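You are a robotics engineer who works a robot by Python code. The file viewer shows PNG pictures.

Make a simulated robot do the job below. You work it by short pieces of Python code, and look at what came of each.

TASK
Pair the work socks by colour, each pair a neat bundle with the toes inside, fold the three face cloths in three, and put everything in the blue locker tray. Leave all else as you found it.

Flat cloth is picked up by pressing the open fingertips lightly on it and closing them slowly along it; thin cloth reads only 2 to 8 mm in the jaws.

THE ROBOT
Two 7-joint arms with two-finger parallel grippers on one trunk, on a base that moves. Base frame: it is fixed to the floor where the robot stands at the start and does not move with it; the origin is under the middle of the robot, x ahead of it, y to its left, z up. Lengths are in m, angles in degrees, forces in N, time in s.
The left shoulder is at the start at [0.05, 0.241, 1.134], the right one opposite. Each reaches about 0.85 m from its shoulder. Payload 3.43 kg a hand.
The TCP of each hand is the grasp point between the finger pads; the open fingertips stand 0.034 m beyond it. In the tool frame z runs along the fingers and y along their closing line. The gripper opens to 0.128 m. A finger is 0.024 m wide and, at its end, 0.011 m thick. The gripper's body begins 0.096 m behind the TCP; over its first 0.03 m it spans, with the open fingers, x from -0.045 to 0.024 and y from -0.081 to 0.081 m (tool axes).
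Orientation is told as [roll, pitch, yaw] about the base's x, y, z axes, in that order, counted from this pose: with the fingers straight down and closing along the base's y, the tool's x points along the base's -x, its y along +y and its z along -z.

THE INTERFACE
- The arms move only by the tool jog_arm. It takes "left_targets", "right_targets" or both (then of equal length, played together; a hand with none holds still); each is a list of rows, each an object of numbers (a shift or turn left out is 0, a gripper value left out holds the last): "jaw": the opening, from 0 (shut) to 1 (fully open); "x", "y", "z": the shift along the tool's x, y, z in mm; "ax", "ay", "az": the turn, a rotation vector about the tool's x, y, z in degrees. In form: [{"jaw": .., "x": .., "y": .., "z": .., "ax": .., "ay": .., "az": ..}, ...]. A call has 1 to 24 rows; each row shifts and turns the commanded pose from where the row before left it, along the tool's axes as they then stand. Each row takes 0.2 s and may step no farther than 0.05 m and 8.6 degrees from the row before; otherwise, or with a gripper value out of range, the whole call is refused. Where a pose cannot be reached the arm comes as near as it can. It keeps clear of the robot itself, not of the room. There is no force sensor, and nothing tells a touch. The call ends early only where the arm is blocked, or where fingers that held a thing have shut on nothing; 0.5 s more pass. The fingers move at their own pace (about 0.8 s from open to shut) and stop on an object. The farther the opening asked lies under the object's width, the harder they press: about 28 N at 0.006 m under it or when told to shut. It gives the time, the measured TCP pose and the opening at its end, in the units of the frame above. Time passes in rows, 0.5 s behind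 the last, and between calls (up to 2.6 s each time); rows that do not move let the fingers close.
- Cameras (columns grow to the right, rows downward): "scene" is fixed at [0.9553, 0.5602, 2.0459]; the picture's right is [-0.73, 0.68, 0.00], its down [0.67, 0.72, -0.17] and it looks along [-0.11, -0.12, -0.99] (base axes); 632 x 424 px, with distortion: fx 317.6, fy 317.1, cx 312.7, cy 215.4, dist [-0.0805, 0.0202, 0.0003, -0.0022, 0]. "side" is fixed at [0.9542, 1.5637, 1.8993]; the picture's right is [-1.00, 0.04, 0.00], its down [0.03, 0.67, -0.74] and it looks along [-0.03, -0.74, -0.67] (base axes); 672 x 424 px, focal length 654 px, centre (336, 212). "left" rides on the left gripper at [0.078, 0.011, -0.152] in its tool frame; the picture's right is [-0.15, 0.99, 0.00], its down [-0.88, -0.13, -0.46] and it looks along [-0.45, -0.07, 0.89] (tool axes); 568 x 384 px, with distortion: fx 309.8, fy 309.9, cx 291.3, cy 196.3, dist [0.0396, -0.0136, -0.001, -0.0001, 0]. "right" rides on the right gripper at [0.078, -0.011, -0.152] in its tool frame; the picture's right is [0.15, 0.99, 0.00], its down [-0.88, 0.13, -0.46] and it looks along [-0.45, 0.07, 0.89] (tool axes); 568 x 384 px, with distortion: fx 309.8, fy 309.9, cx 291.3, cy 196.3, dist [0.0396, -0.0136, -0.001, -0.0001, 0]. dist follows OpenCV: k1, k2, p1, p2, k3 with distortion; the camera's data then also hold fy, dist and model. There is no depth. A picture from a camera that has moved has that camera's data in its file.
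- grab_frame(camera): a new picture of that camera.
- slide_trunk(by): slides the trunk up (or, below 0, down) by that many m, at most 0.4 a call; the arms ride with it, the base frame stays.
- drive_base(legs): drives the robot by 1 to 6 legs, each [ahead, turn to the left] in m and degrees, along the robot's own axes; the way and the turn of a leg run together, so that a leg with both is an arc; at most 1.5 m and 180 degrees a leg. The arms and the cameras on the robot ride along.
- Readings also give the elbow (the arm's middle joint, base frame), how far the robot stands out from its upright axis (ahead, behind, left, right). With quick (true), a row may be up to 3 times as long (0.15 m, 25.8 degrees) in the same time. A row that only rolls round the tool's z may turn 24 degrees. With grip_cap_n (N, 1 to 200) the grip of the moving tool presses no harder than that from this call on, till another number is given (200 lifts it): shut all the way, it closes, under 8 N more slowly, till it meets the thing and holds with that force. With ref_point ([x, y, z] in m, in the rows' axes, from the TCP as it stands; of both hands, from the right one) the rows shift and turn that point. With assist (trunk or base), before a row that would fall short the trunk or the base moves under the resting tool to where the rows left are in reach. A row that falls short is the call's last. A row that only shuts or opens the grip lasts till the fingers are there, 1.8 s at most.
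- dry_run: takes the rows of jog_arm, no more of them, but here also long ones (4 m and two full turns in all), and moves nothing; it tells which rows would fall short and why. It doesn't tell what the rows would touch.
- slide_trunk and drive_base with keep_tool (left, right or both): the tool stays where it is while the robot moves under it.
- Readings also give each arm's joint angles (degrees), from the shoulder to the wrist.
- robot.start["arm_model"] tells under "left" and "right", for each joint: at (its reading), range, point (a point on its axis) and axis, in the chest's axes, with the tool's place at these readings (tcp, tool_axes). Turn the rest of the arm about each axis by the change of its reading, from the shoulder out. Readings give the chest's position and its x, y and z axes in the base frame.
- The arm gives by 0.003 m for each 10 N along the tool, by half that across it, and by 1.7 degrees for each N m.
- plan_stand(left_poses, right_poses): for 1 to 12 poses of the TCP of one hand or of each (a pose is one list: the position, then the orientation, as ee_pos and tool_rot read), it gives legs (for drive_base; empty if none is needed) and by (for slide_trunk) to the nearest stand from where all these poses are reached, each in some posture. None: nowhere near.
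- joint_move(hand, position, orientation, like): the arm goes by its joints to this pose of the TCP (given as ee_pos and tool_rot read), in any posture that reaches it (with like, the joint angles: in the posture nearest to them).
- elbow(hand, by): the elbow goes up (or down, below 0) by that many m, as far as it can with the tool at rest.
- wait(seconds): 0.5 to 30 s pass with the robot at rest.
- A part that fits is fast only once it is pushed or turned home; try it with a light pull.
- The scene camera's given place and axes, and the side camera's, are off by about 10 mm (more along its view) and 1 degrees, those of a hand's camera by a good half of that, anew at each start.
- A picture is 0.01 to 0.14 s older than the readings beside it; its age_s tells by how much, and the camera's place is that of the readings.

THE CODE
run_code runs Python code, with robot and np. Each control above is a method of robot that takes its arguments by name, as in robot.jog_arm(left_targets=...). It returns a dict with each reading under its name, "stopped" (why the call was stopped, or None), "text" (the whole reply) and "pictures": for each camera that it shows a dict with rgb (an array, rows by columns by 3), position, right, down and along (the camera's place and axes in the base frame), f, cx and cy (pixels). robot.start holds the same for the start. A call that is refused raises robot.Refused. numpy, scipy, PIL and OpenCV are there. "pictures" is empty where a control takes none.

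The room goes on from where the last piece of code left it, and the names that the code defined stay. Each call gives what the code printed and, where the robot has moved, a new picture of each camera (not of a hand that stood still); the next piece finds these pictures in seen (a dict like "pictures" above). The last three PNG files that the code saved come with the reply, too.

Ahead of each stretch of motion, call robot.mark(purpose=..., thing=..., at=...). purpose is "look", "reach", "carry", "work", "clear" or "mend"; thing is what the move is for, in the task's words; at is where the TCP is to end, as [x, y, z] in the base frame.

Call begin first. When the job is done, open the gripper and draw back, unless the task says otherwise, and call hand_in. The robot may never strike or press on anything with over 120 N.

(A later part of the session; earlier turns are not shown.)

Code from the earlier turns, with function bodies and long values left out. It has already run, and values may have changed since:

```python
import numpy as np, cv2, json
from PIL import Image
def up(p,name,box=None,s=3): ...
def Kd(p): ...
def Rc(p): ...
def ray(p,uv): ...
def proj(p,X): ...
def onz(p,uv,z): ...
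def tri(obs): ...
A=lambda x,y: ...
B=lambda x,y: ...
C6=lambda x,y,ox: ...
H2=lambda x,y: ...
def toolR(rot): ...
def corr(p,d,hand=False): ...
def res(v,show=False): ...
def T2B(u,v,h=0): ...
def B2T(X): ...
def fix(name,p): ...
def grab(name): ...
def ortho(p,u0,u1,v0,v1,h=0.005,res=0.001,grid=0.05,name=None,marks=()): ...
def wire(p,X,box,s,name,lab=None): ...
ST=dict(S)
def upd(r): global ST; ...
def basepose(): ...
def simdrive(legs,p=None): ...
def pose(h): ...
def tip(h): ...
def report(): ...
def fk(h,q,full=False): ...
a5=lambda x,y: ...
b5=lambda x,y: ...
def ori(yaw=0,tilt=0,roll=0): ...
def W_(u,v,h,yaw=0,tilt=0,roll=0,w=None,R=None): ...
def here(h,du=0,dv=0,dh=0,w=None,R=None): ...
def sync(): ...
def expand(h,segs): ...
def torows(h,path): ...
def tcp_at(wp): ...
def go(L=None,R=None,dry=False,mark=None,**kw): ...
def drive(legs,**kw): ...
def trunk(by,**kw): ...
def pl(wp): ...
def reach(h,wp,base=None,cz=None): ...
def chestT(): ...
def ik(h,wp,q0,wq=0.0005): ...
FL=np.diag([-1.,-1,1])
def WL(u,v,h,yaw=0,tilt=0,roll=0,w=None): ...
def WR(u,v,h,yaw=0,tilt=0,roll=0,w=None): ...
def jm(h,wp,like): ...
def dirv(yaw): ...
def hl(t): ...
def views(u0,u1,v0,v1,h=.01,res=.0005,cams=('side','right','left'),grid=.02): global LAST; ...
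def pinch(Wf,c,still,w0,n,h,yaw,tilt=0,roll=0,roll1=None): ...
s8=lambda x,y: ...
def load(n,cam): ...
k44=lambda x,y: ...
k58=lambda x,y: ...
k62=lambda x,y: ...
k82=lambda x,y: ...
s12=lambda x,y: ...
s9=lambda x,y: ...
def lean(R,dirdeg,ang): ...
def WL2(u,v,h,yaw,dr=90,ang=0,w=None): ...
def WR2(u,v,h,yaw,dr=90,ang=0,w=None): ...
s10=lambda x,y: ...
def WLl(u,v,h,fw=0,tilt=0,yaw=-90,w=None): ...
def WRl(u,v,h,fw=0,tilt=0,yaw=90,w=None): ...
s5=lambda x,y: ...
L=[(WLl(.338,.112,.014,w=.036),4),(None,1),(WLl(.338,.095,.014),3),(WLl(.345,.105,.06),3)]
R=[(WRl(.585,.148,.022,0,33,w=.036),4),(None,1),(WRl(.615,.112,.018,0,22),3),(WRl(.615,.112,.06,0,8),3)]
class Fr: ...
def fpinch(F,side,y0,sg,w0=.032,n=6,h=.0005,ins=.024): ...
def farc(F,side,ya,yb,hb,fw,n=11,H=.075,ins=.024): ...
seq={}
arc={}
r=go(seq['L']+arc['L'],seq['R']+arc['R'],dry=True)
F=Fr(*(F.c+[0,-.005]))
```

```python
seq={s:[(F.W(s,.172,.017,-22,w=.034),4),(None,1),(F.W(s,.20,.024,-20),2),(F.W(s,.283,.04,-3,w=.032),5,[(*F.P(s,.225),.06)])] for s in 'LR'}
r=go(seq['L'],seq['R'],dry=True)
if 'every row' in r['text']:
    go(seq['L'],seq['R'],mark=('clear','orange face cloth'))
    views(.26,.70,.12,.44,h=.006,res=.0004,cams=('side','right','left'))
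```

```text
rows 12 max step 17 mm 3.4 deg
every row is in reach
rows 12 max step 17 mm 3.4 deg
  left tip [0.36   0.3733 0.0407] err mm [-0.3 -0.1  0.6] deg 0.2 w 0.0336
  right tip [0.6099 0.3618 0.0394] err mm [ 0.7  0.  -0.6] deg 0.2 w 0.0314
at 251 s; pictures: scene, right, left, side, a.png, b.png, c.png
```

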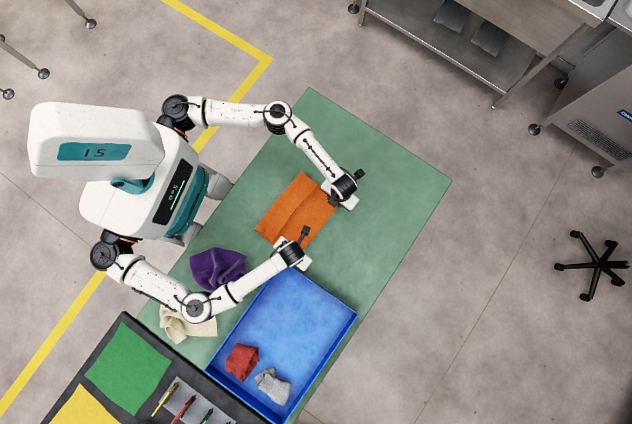

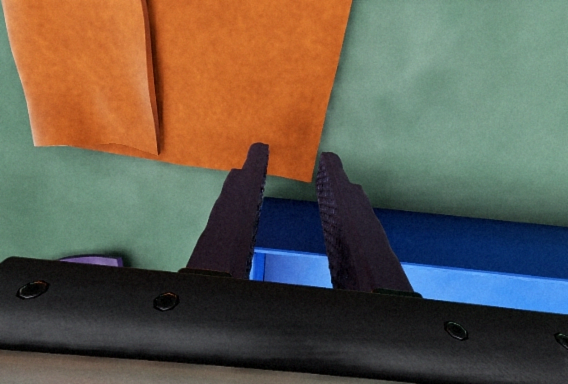

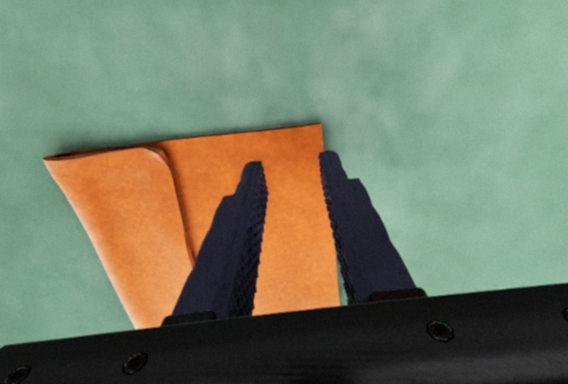

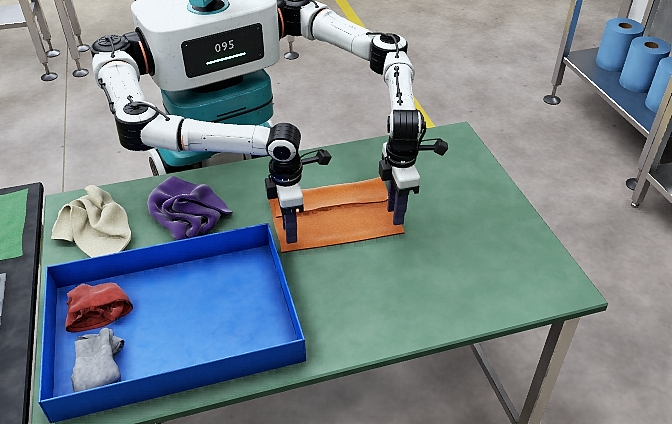

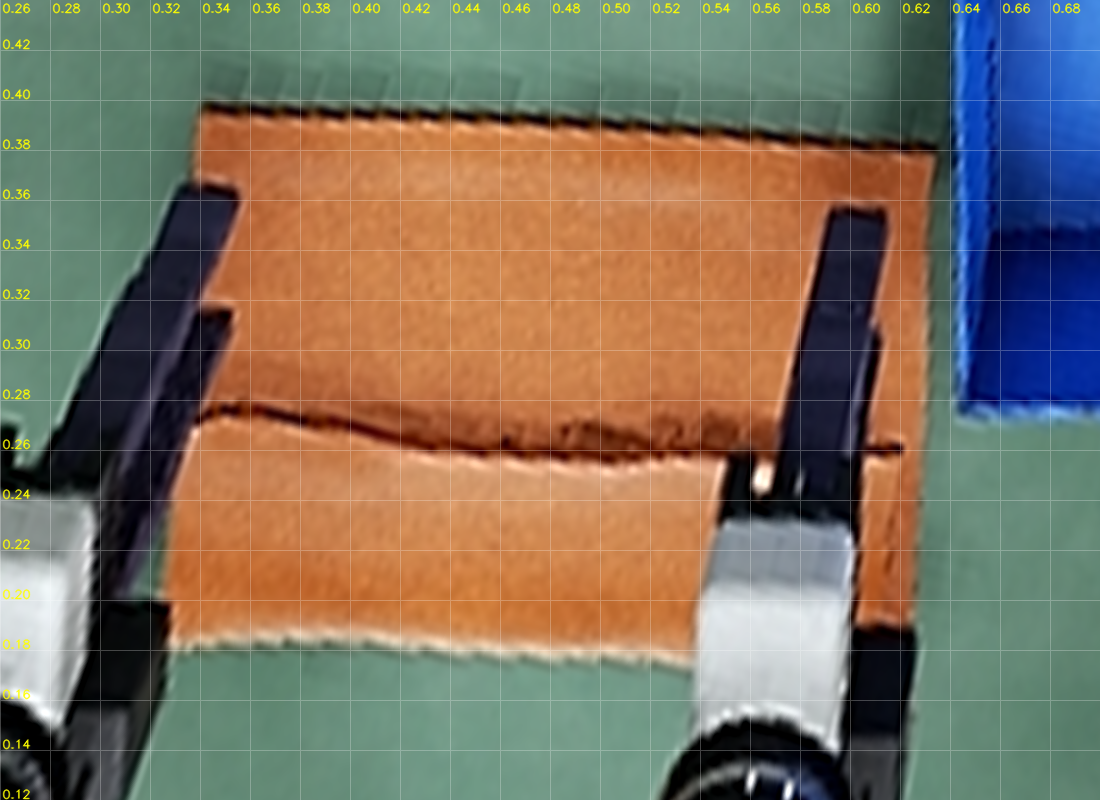

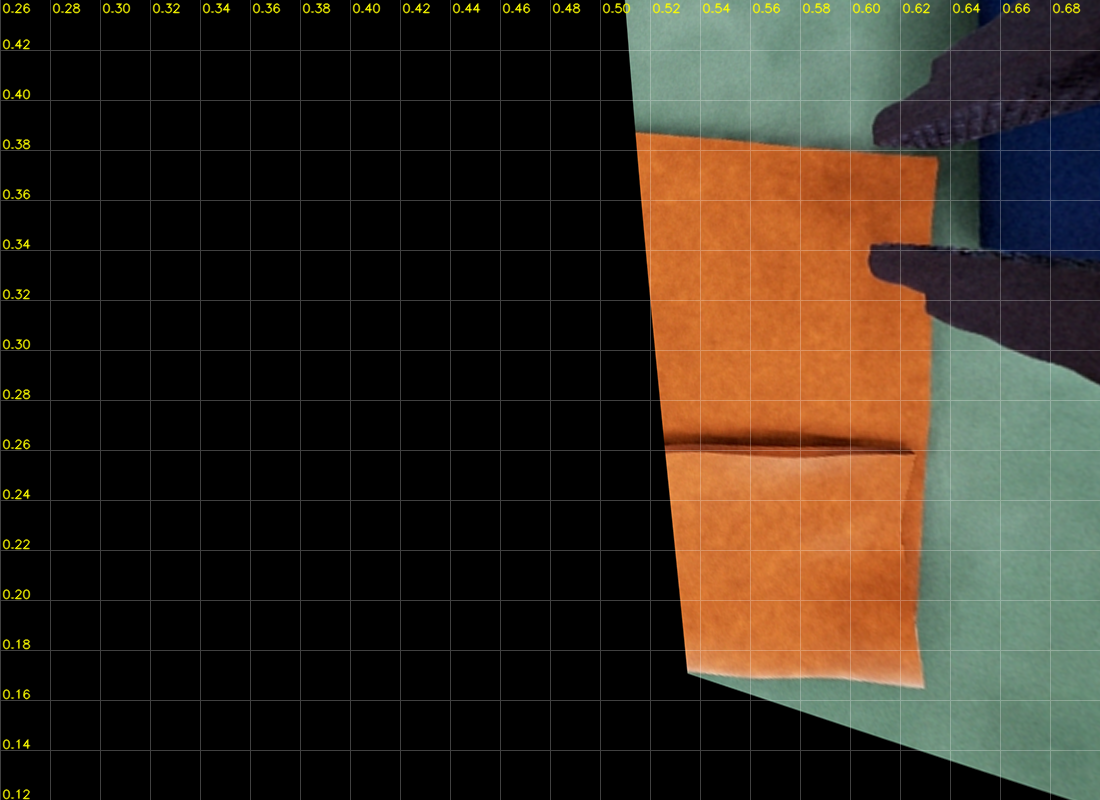

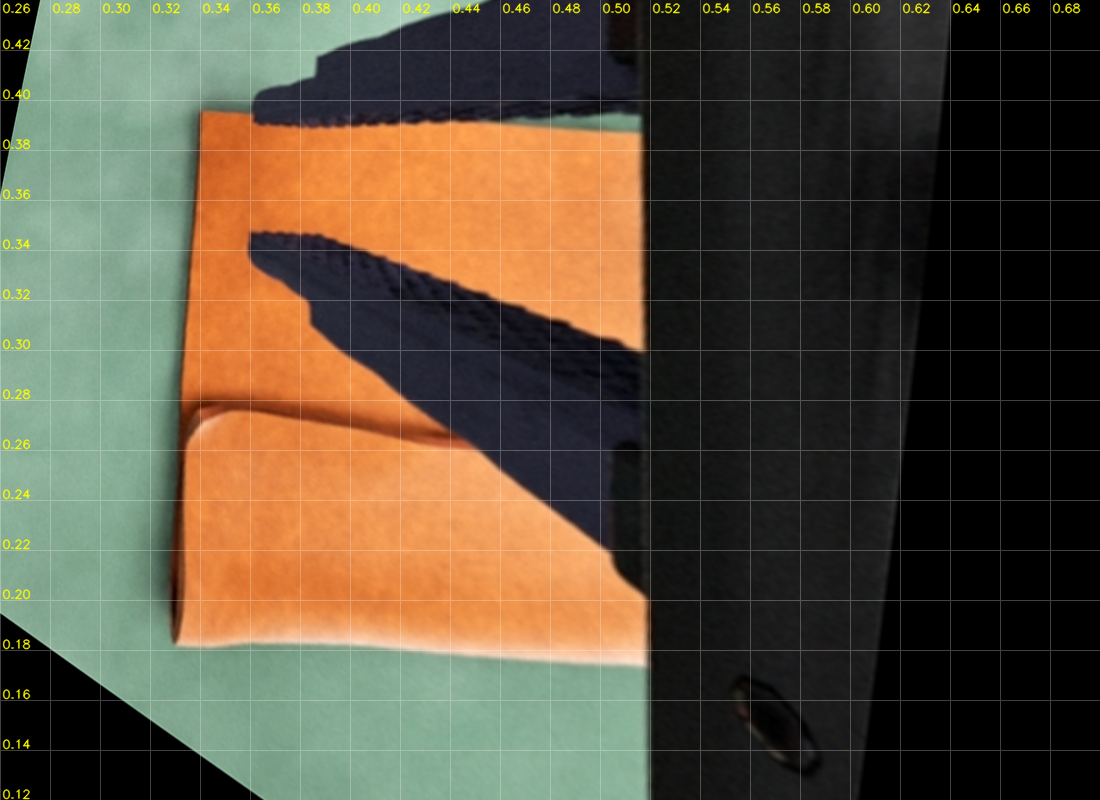

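```python
ey=dirv(86.8); fl=np.array([.340,.395]); fr=np.array([.635,.377]); F=Fr(fl-ey*.297,fr-ey*.297,fr,fl)
seq={};arc={}
for s in 'LR':
    yc,cl=fpinch(F,s,.297,-1)
    seq[s]=[(F.W(s,yc,.015,-3),2),(F.W(s,yc,.001,-3),2)]+cl
    arc[s]=[farc(F,s,.272,.127,.028,22,n=12,H=.09)]
r=go(seq['L']+arc['L'],seq['R']+arc['R'],dry=True)
if 'every row' in r['text']:
    go(seq['L'],seq['R'],mark=('reach','orange face cloth, far edge'))
    if min(ST['left_grip_width'],ST['right_grip_width'])>.002:
        go(arc['L'],arc['R'],mark=('work','orange face cloth, second fold'))
    views(.26,.70,.12,.44,h=.015,res=.0004,cams=('side','right','left'))
```

```text
rows 24 max step 18 mm 1.8 deg
every row is in reach
rows 12 max step 13 mm 0.5 deg
  left tip [0.3635 0.3683 0.0034] err mm [1.1 0.5 2.9] deg 0.3 w 0.0045
  right tip [0.609  0.3532 0.0038] err mm [-0.4  0.7  3.3] deg 0.4 w 0.0042
rows 12 max step 18 mm 1.8 deg
  left tip [0.3539 0.2228 0.0279] err mm [-0.5 -1.  -0. ] deg 0.3 w 0.0042
  right tip [0.6014 0.2081 0.0279] err mm [-0.1 -0.5 -0.1] deg 0.2 w 0.0042
at 257 s; pictures: scene, right, left, side, a.png, b.png, c.png
```

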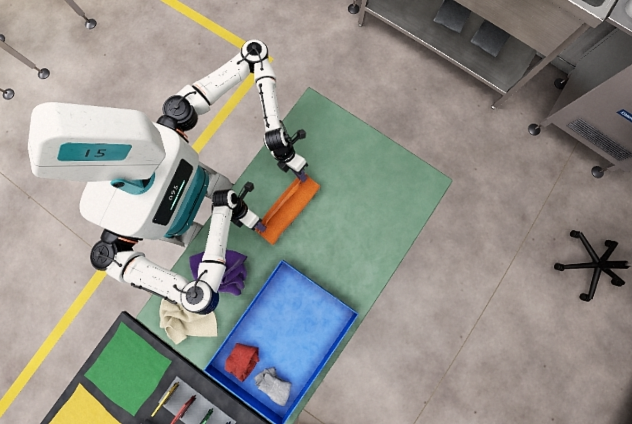

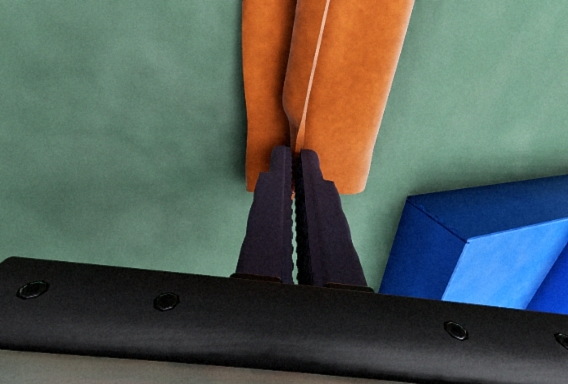

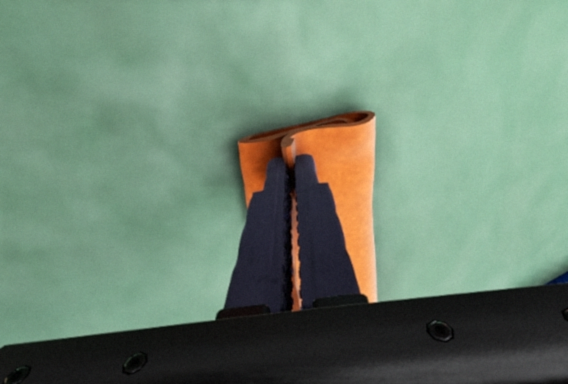

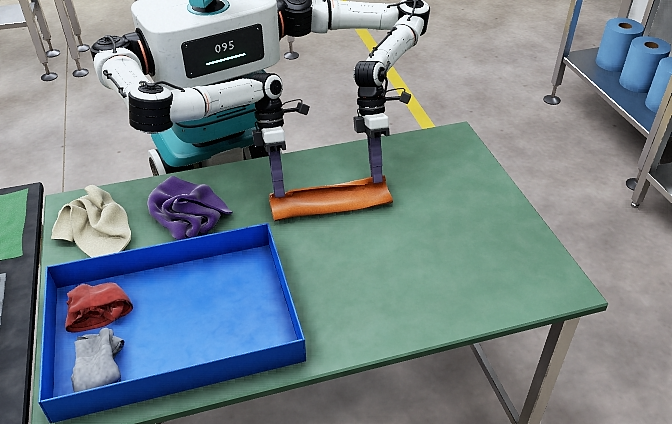

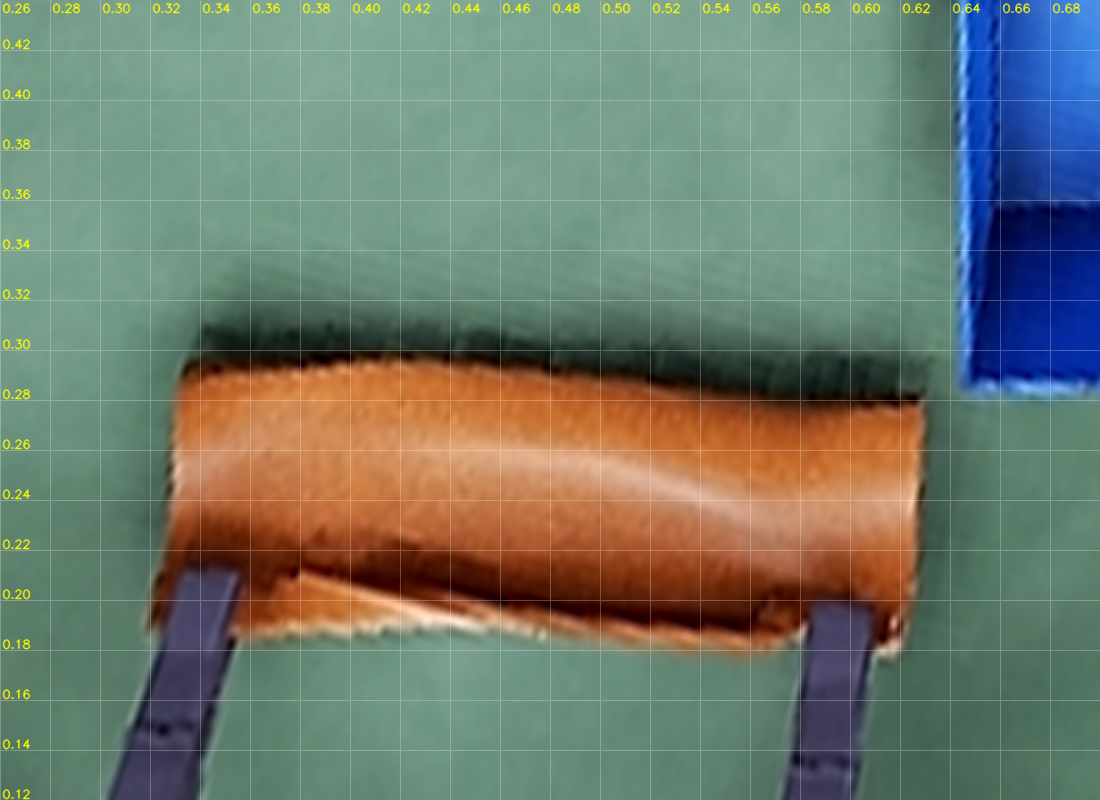

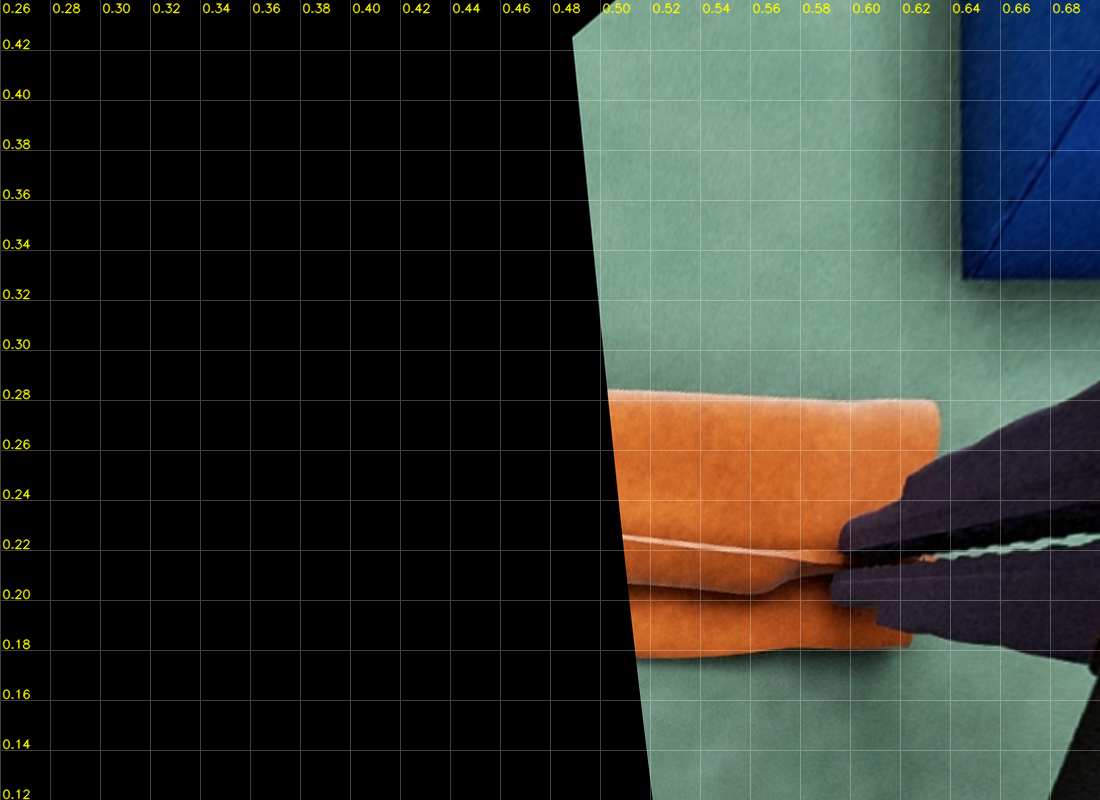

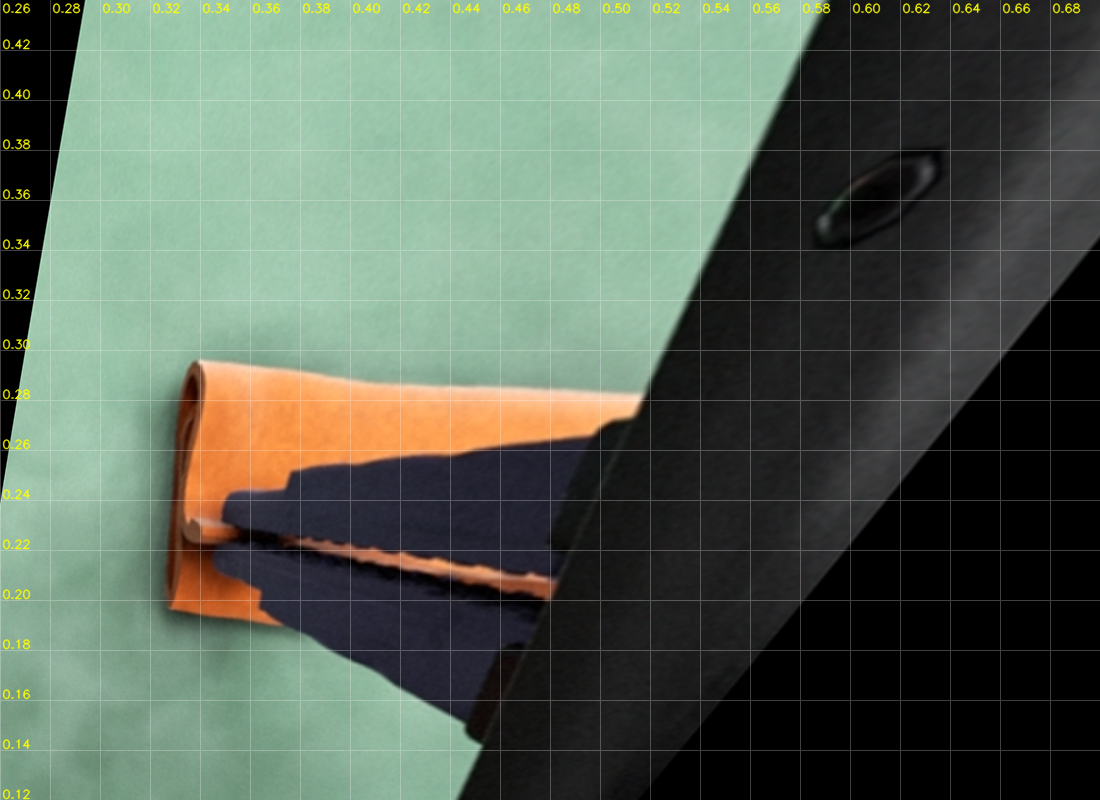

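```python
L=[(F.W('L',.112,.028,22,w=.034),4),(None,1),(F.W('L',.085,.034,20),2),(F.W('L',.085,.07,15),2),(WL(.346,.245,.06,-3,22,w=.042),11)]
R=[(F.W('R',.112,.028,22,w=.034),4),(None,1),(F.W('R',.085,.034,20),2),(F.W('R',.085,.07,15),2),(WR(.61,.231,.06,-3,22,w=.042),11)]
r=go(L,R,dry=True)
if 'every row' in r['text']:
    go(L,R,mark=('clear','orange face cloth'))
    views(.26,.70,.12,.36,h=.015,res=.0004,cams=('side','right','left'))
```

```text
rows 20 max step 19 mm 8.2 deg
every row is in reach
rows 20 max step 19 mm 8.2 deg
  left tip [0.3457 0.2445 0.0597] err mm [-0.3 -0.4 -0.2] deg 0.2 w 0.0403
  right tip [0.61   0.2309 0.0594] err mm [-0.   0.  -0.5] deg 0.2 w 0.0432
at 261 s; pictures: scene, right, left, side, a.png, b.png, c.png
```

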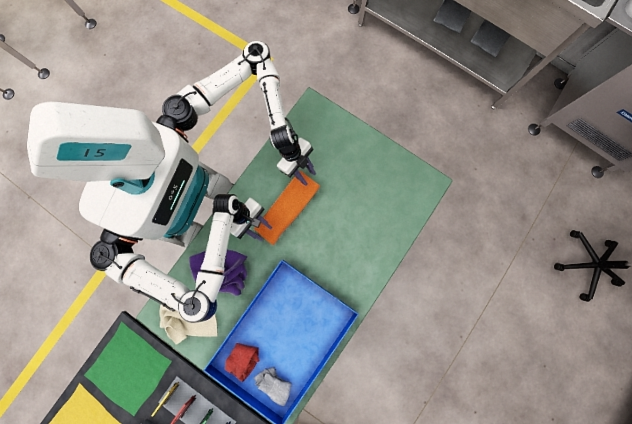

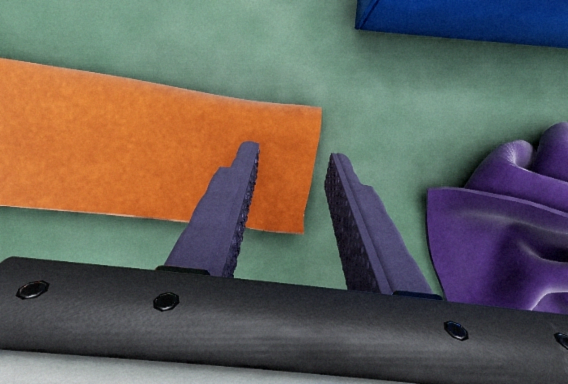

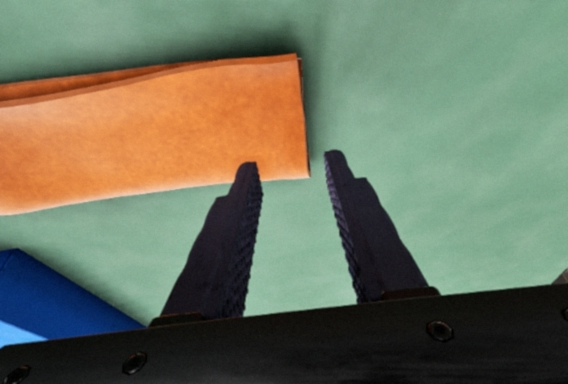

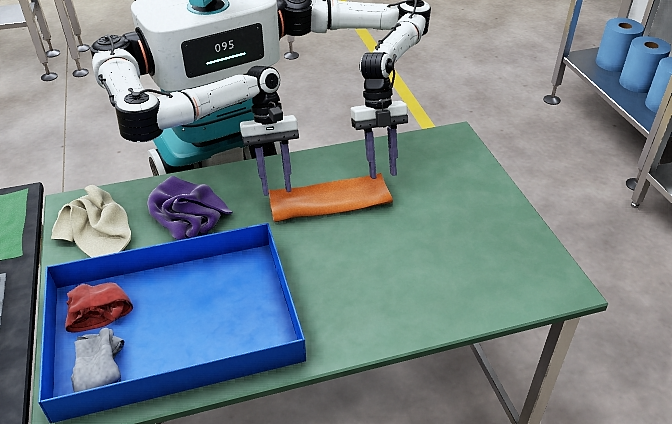

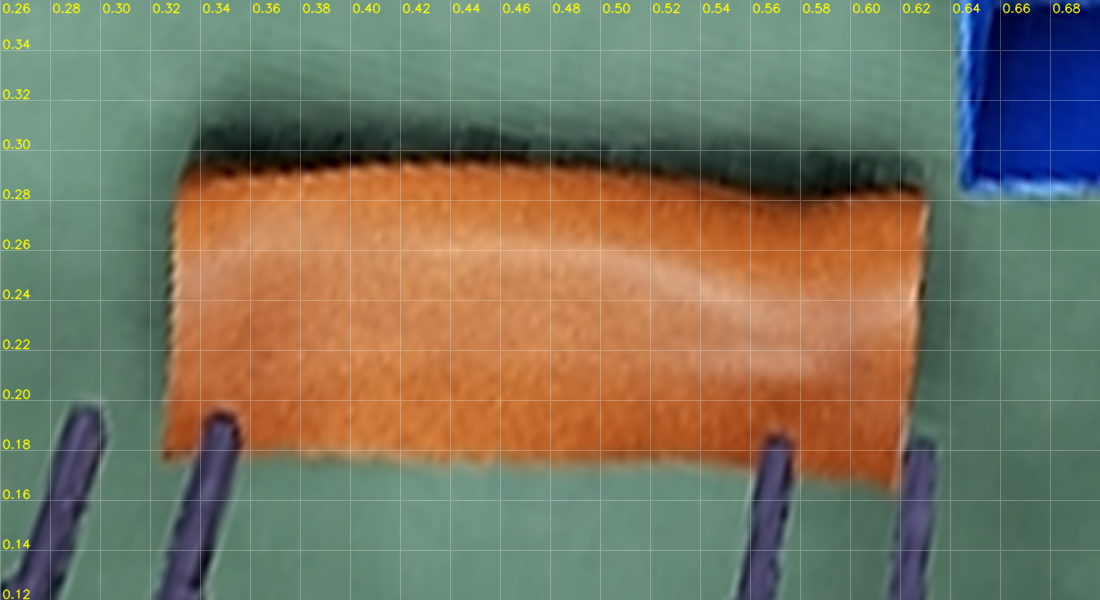

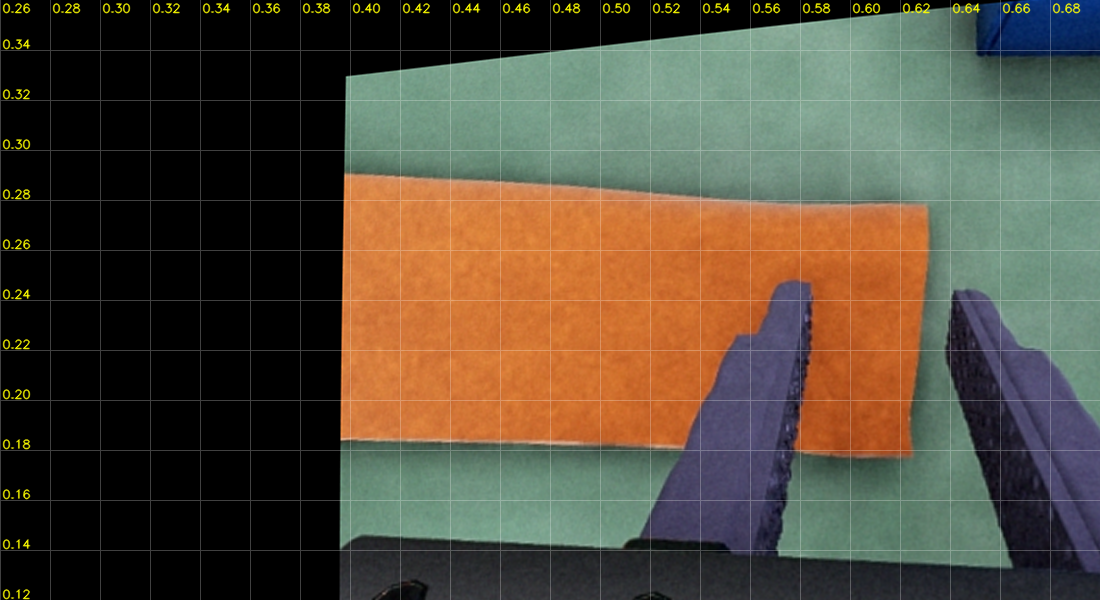

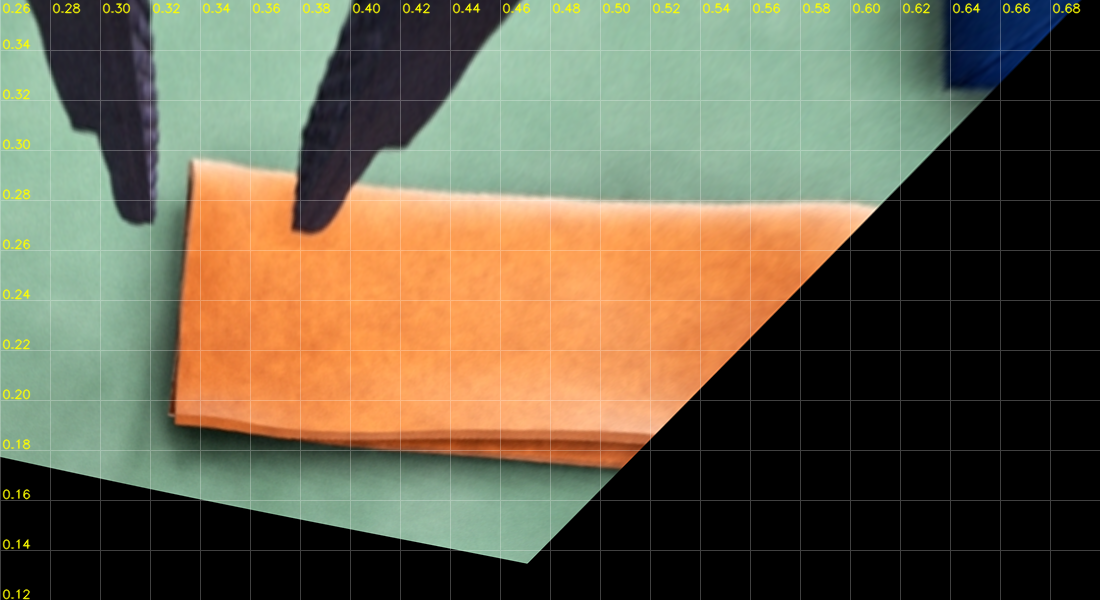

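```python
import inspect
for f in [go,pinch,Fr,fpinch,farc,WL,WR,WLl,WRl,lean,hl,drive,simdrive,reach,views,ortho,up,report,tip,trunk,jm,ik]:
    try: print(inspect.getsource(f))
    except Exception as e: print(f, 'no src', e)
report()
```

```text
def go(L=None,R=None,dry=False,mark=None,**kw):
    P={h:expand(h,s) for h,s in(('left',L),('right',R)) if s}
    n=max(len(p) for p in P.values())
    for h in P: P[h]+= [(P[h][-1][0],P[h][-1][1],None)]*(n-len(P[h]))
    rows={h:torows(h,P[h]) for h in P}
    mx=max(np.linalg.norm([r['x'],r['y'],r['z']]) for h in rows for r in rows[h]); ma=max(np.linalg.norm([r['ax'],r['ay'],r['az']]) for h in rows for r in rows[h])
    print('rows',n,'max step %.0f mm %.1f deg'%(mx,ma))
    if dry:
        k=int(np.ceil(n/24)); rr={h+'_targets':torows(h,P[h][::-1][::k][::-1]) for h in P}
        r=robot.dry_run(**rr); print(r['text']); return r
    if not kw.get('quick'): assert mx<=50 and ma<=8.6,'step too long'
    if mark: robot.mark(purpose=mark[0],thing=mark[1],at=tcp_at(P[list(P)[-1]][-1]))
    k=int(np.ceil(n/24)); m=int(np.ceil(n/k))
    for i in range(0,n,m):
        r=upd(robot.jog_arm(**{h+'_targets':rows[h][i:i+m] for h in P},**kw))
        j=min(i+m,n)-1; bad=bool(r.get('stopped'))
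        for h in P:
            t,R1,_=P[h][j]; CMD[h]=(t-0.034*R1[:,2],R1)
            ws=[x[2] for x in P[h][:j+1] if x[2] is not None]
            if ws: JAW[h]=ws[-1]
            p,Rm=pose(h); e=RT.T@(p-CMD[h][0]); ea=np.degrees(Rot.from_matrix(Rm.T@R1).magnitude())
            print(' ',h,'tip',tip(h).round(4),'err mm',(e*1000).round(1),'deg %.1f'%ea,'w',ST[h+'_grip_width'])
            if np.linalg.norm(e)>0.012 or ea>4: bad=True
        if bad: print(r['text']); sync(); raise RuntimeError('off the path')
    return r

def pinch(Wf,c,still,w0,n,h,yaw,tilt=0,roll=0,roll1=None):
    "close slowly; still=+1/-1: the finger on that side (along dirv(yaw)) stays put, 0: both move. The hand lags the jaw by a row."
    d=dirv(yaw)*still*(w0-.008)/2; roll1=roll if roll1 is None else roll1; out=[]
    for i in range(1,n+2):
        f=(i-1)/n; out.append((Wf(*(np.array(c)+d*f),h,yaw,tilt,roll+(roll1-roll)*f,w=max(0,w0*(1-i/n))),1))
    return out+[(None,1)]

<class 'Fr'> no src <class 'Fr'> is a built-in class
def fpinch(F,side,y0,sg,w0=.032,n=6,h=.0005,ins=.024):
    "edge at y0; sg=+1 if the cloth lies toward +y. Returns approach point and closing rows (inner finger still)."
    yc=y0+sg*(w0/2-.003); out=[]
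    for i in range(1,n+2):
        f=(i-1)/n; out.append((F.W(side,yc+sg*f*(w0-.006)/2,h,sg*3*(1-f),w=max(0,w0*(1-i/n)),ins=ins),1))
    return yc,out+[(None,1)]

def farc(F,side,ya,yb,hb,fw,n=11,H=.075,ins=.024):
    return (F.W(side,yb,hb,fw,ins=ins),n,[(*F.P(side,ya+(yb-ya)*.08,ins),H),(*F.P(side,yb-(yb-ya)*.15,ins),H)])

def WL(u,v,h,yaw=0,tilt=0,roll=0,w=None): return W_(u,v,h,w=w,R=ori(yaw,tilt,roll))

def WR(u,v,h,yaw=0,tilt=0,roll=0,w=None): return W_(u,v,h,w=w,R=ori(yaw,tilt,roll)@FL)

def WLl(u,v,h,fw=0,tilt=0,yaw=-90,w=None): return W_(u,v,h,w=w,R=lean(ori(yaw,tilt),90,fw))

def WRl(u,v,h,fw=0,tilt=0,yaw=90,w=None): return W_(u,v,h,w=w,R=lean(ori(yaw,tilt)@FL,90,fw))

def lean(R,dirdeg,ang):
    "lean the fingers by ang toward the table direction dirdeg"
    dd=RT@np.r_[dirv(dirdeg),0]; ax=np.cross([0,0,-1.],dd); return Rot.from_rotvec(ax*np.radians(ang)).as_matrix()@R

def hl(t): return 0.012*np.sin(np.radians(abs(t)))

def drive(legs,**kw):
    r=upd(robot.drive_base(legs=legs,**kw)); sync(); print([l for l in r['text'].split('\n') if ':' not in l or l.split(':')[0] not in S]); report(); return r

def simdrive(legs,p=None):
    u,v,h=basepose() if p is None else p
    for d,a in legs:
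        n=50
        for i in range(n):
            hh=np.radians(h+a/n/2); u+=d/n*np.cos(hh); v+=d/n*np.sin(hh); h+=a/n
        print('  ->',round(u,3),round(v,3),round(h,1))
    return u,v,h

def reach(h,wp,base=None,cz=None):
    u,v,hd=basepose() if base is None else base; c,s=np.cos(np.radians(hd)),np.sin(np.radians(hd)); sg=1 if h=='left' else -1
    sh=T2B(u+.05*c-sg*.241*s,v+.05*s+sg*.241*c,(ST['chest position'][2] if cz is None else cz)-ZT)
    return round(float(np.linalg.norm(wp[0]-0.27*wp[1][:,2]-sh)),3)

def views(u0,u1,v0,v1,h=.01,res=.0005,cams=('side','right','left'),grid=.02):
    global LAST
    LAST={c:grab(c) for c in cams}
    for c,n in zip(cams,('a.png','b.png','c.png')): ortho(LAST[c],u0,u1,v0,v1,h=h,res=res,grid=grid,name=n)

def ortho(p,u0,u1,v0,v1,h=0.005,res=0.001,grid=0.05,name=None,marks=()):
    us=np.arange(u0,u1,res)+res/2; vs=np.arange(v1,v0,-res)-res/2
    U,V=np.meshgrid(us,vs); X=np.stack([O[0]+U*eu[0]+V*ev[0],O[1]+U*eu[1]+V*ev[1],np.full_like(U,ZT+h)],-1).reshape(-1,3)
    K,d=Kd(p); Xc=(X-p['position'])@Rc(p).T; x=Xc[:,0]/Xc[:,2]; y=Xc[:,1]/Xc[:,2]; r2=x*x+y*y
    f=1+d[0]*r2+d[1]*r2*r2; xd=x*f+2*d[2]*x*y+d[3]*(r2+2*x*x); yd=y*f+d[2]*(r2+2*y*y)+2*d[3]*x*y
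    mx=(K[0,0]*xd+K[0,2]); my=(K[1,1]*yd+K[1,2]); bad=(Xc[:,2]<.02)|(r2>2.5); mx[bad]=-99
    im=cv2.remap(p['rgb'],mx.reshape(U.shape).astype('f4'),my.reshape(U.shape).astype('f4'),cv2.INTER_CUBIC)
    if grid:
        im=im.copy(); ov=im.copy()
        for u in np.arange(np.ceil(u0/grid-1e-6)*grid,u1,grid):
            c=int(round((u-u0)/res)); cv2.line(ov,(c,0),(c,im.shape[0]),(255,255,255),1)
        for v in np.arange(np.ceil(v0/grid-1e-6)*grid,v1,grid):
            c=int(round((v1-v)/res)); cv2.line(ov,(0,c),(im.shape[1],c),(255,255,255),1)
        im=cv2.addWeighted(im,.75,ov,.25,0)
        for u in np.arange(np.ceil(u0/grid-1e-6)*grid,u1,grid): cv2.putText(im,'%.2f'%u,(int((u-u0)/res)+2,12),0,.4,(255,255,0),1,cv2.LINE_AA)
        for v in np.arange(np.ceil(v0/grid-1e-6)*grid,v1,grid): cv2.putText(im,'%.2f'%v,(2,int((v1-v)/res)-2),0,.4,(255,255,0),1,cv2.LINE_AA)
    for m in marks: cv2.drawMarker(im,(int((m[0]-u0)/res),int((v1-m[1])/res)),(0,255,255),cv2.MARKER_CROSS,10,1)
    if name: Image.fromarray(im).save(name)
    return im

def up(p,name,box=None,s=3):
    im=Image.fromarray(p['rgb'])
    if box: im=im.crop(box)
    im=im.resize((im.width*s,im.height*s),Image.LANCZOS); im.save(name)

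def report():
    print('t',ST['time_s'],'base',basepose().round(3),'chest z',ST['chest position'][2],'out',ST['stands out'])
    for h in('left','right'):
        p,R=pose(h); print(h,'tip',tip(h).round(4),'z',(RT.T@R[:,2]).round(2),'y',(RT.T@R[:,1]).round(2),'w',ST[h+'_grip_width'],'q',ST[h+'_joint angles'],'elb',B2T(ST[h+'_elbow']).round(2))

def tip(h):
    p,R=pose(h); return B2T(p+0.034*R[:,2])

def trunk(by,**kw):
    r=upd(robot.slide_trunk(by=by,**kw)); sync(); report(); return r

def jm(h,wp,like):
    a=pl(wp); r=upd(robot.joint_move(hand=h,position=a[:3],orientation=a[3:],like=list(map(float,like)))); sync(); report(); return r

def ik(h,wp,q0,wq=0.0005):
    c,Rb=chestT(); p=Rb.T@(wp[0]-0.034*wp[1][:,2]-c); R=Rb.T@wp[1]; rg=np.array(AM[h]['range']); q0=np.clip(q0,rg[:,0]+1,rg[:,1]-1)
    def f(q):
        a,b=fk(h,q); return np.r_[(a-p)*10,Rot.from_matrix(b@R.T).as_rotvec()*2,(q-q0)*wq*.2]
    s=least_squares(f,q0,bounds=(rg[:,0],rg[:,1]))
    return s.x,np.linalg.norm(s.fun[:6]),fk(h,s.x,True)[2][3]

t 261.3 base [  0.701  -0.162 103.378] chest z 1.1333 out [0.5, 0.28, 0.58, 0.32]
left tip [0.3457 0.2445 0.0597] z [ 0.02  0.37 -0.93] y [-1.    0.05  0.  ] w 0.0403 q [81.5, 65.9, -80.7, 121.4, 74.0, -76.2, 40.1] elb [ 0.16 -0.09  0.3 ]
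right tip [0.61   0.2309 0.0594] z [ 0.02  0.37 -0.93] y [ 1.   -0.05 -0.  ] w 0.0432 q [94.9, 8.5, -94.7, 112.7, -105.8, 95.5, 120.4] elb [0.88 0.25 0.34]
at 261 s; pictures: none, as the robot has not moved
```

```python
P={c:grab(c) for c in ('scene','side','left','right')}
up(P['side'],'a.png',s=2)
im=np.hstack([P['left']['rgb'],P['right']['rgb']]); Image.fromarray(im).resize((im.shape[1]*3//2,im.shape[0]*3//2),Image.LANCZOS).save('b.png')
ortho(P['side'],0.25,1.2,-0.05,0.72,h=.01,res=.001,name='c.png')
```

```text
at 261 s; pictures: a.png, b.png, c.png
```

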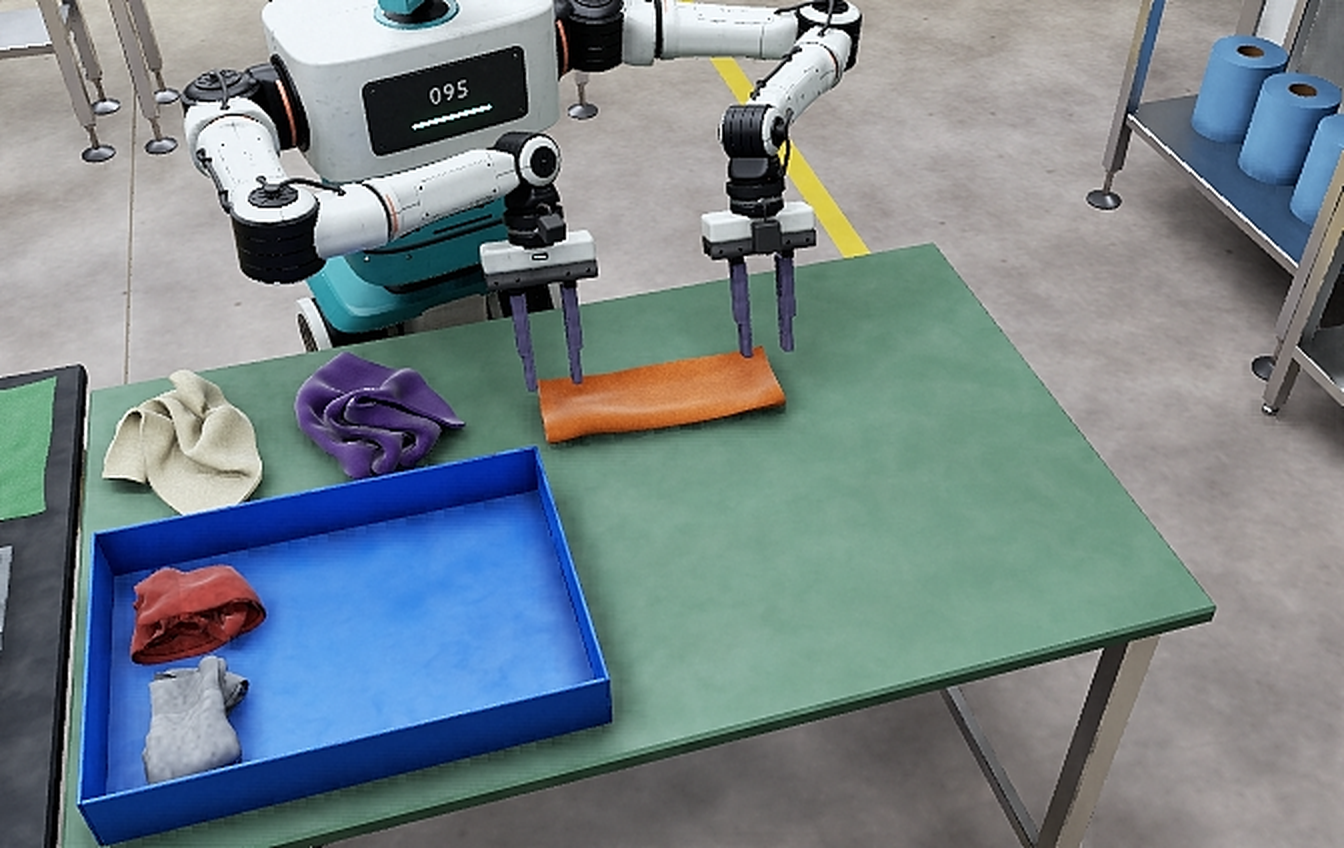

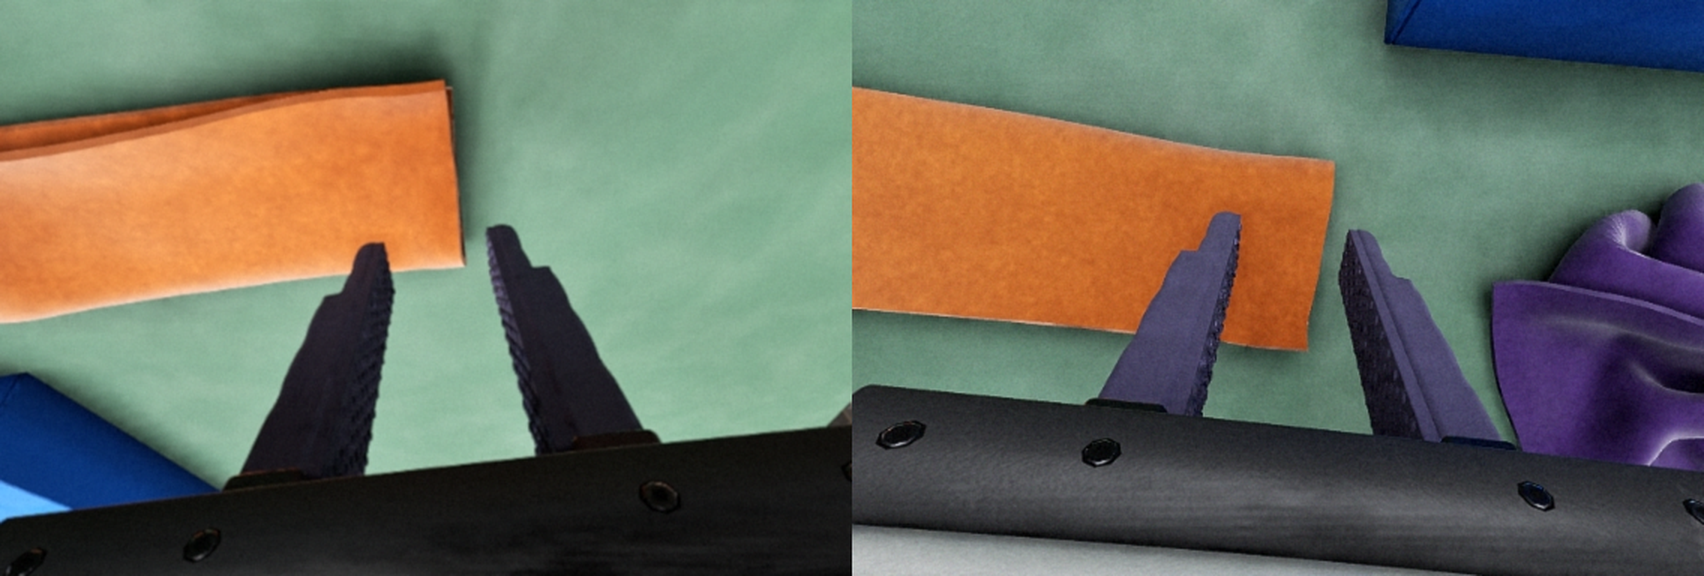

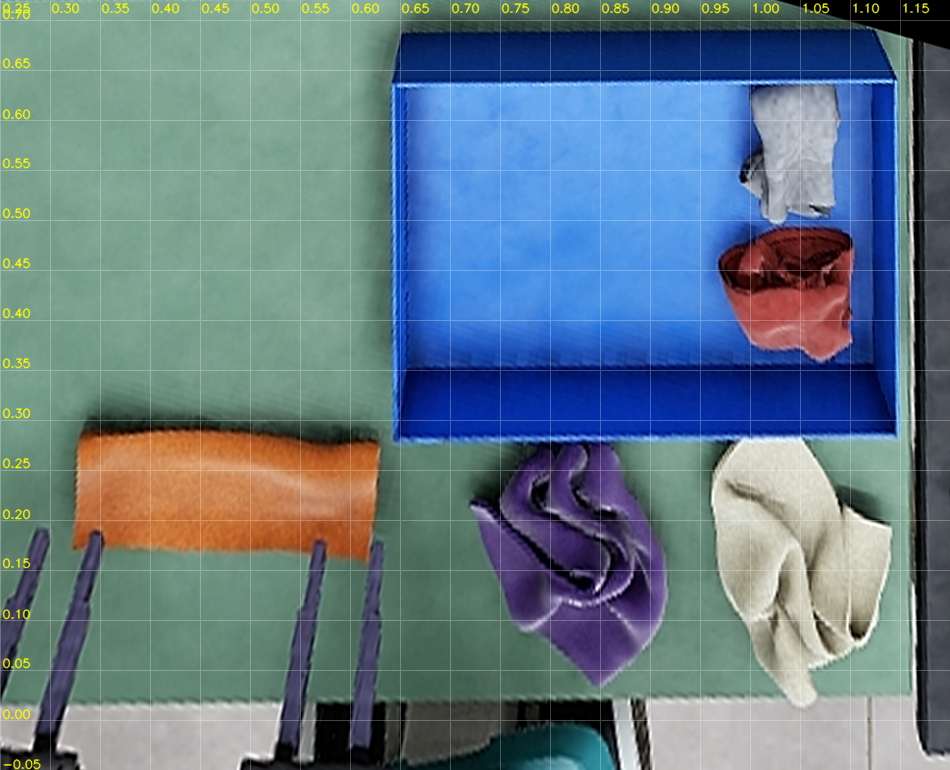

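```python
def epinch(Wf,e,sg,yaw,tilt,w0=.05,w1=.016,hi=.008,n=8,gap=.004,amax=13):
    "end pinch of a stack: e = middle of the end, sg=+1 if the cloth lies toward +dirv(yaw). Inner finger still."
    d=dirv(yaw)*sg; Pi=np.array(e)+d*(w0-gap)
    def wp(wa,w,dh=0):
        a=min(np.degrees(np.arcsin(hi/(wa+.011))),amax); c=Pi-d*wa/2
        return Wf(*c,(wa/2+.011)*np.sin(np.radians(a))+hl(tilt)+.0003+dh,yaw,tilt,-sg*a,w=w)
    app=[(wp(w0,w0,.025),2),(wp(w0,w0,0),3)]
    cl=[(wp(max(w1,w0*(1-(i-1)/n)),max(0,w0*(1-i/n))),1) for i in range(1,n+2)]+[(None,1)]
    return app,cl,Pi
views(.30,.66,.15,.33,h=.012,res=.0004,cams=('side','right','left'))
aL,cL,PiL=epinch(WL,(.333,.243),1,-3,13)
aR,cR,PiR=epinch(WR,(.629,.228),-1,-3,13)
r=go(aL+cL,aR+cR,dry=True)
print(PiL,PiR)
```

```text
rows 15 max step 13 mm 5.9 deg
every row is in reach
[0.3789 0.2406] [0.5831 0.2304]
at 261 s; pictures: scene, side, a.png, b.png, c.png
```

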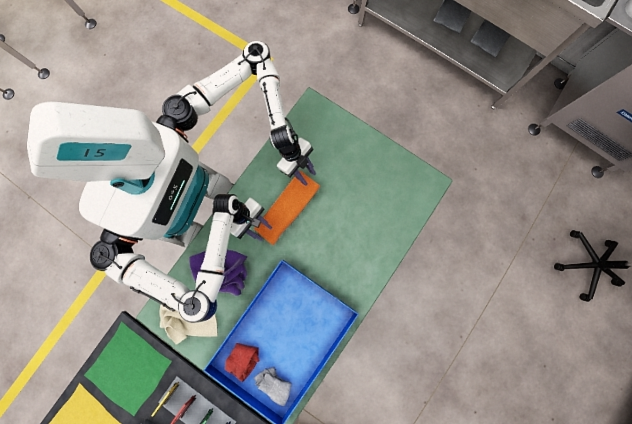

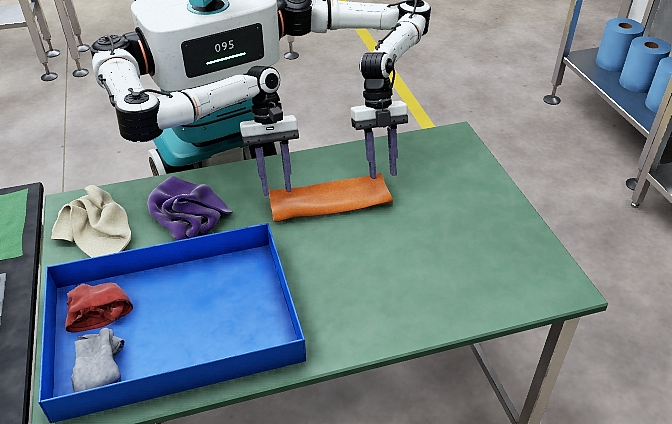

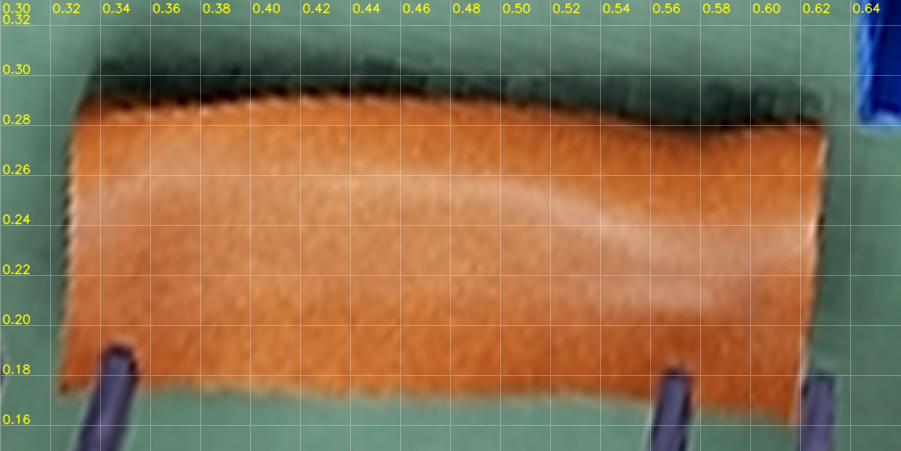

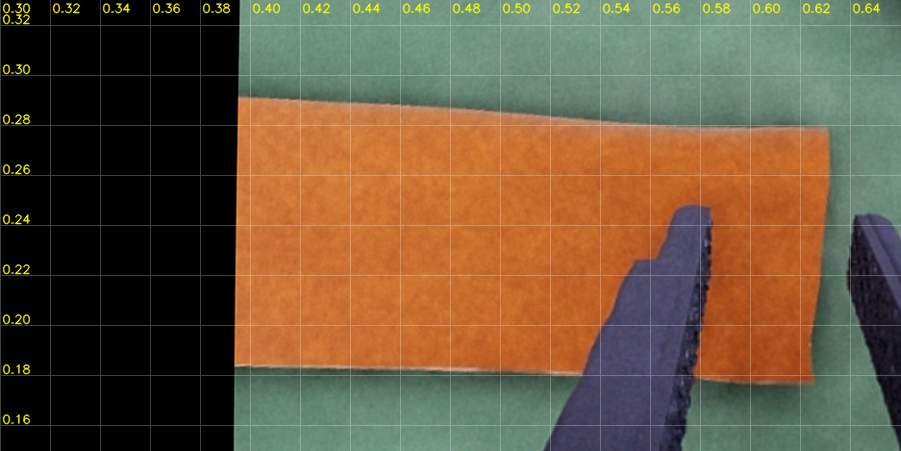

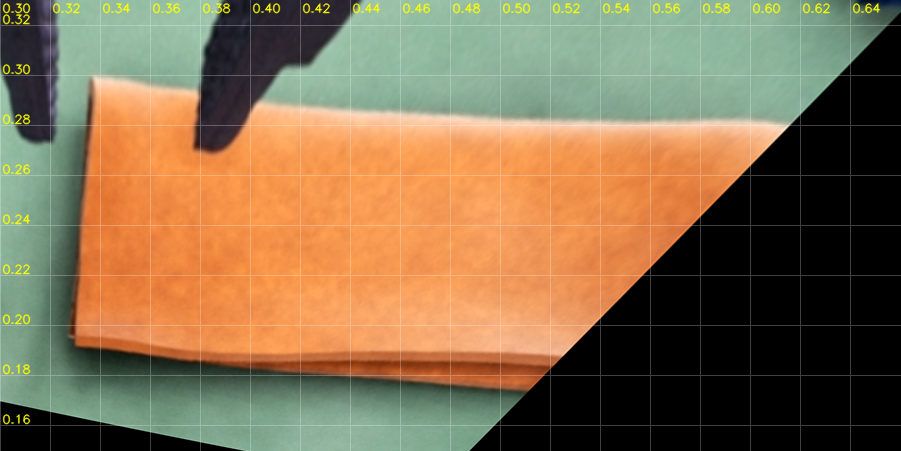

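```python
aL,cL,PiL=epinch(WL,(.331,.243),1,-3,13)
aR,cR,PiR=epinch(WR,(.629,.228),-1,-3,13)
go(aL,aR,mark=('reach','orange face cloth'))
def hands(name='a.png',box=(120,60,450,300),s=3):
    global LAST
    LAST={c:grab(c) for c in ('left','right','side')}
    ims=[np.array(Image.fromarray(LAST[c]['rgb']).crop(box).resize(((box[2]-box[0])*s,(box[3]-box[1])*s),Image.LANCZOS)) for c in ('left','right')]
    Image.fromarray(np.hstack(ims)).save(name)
hands(); up(LAST['side'],'b.png',(230,130,440,260),5)
```

```text
rows 5 max step 13 mm 5.9 deg
  left tip [0.3517 0.2412 0.0086] err mm [-0.3 -0.7  0.8] deg 0.1 w 0.0502
  right tip [0.6073 0.229  0.0088] err mm [-0.7 -0.2  1. ] deg 0.3 w 0.0502
at 263 s; pictures: scene, right, left, side, a.png, b.png
```

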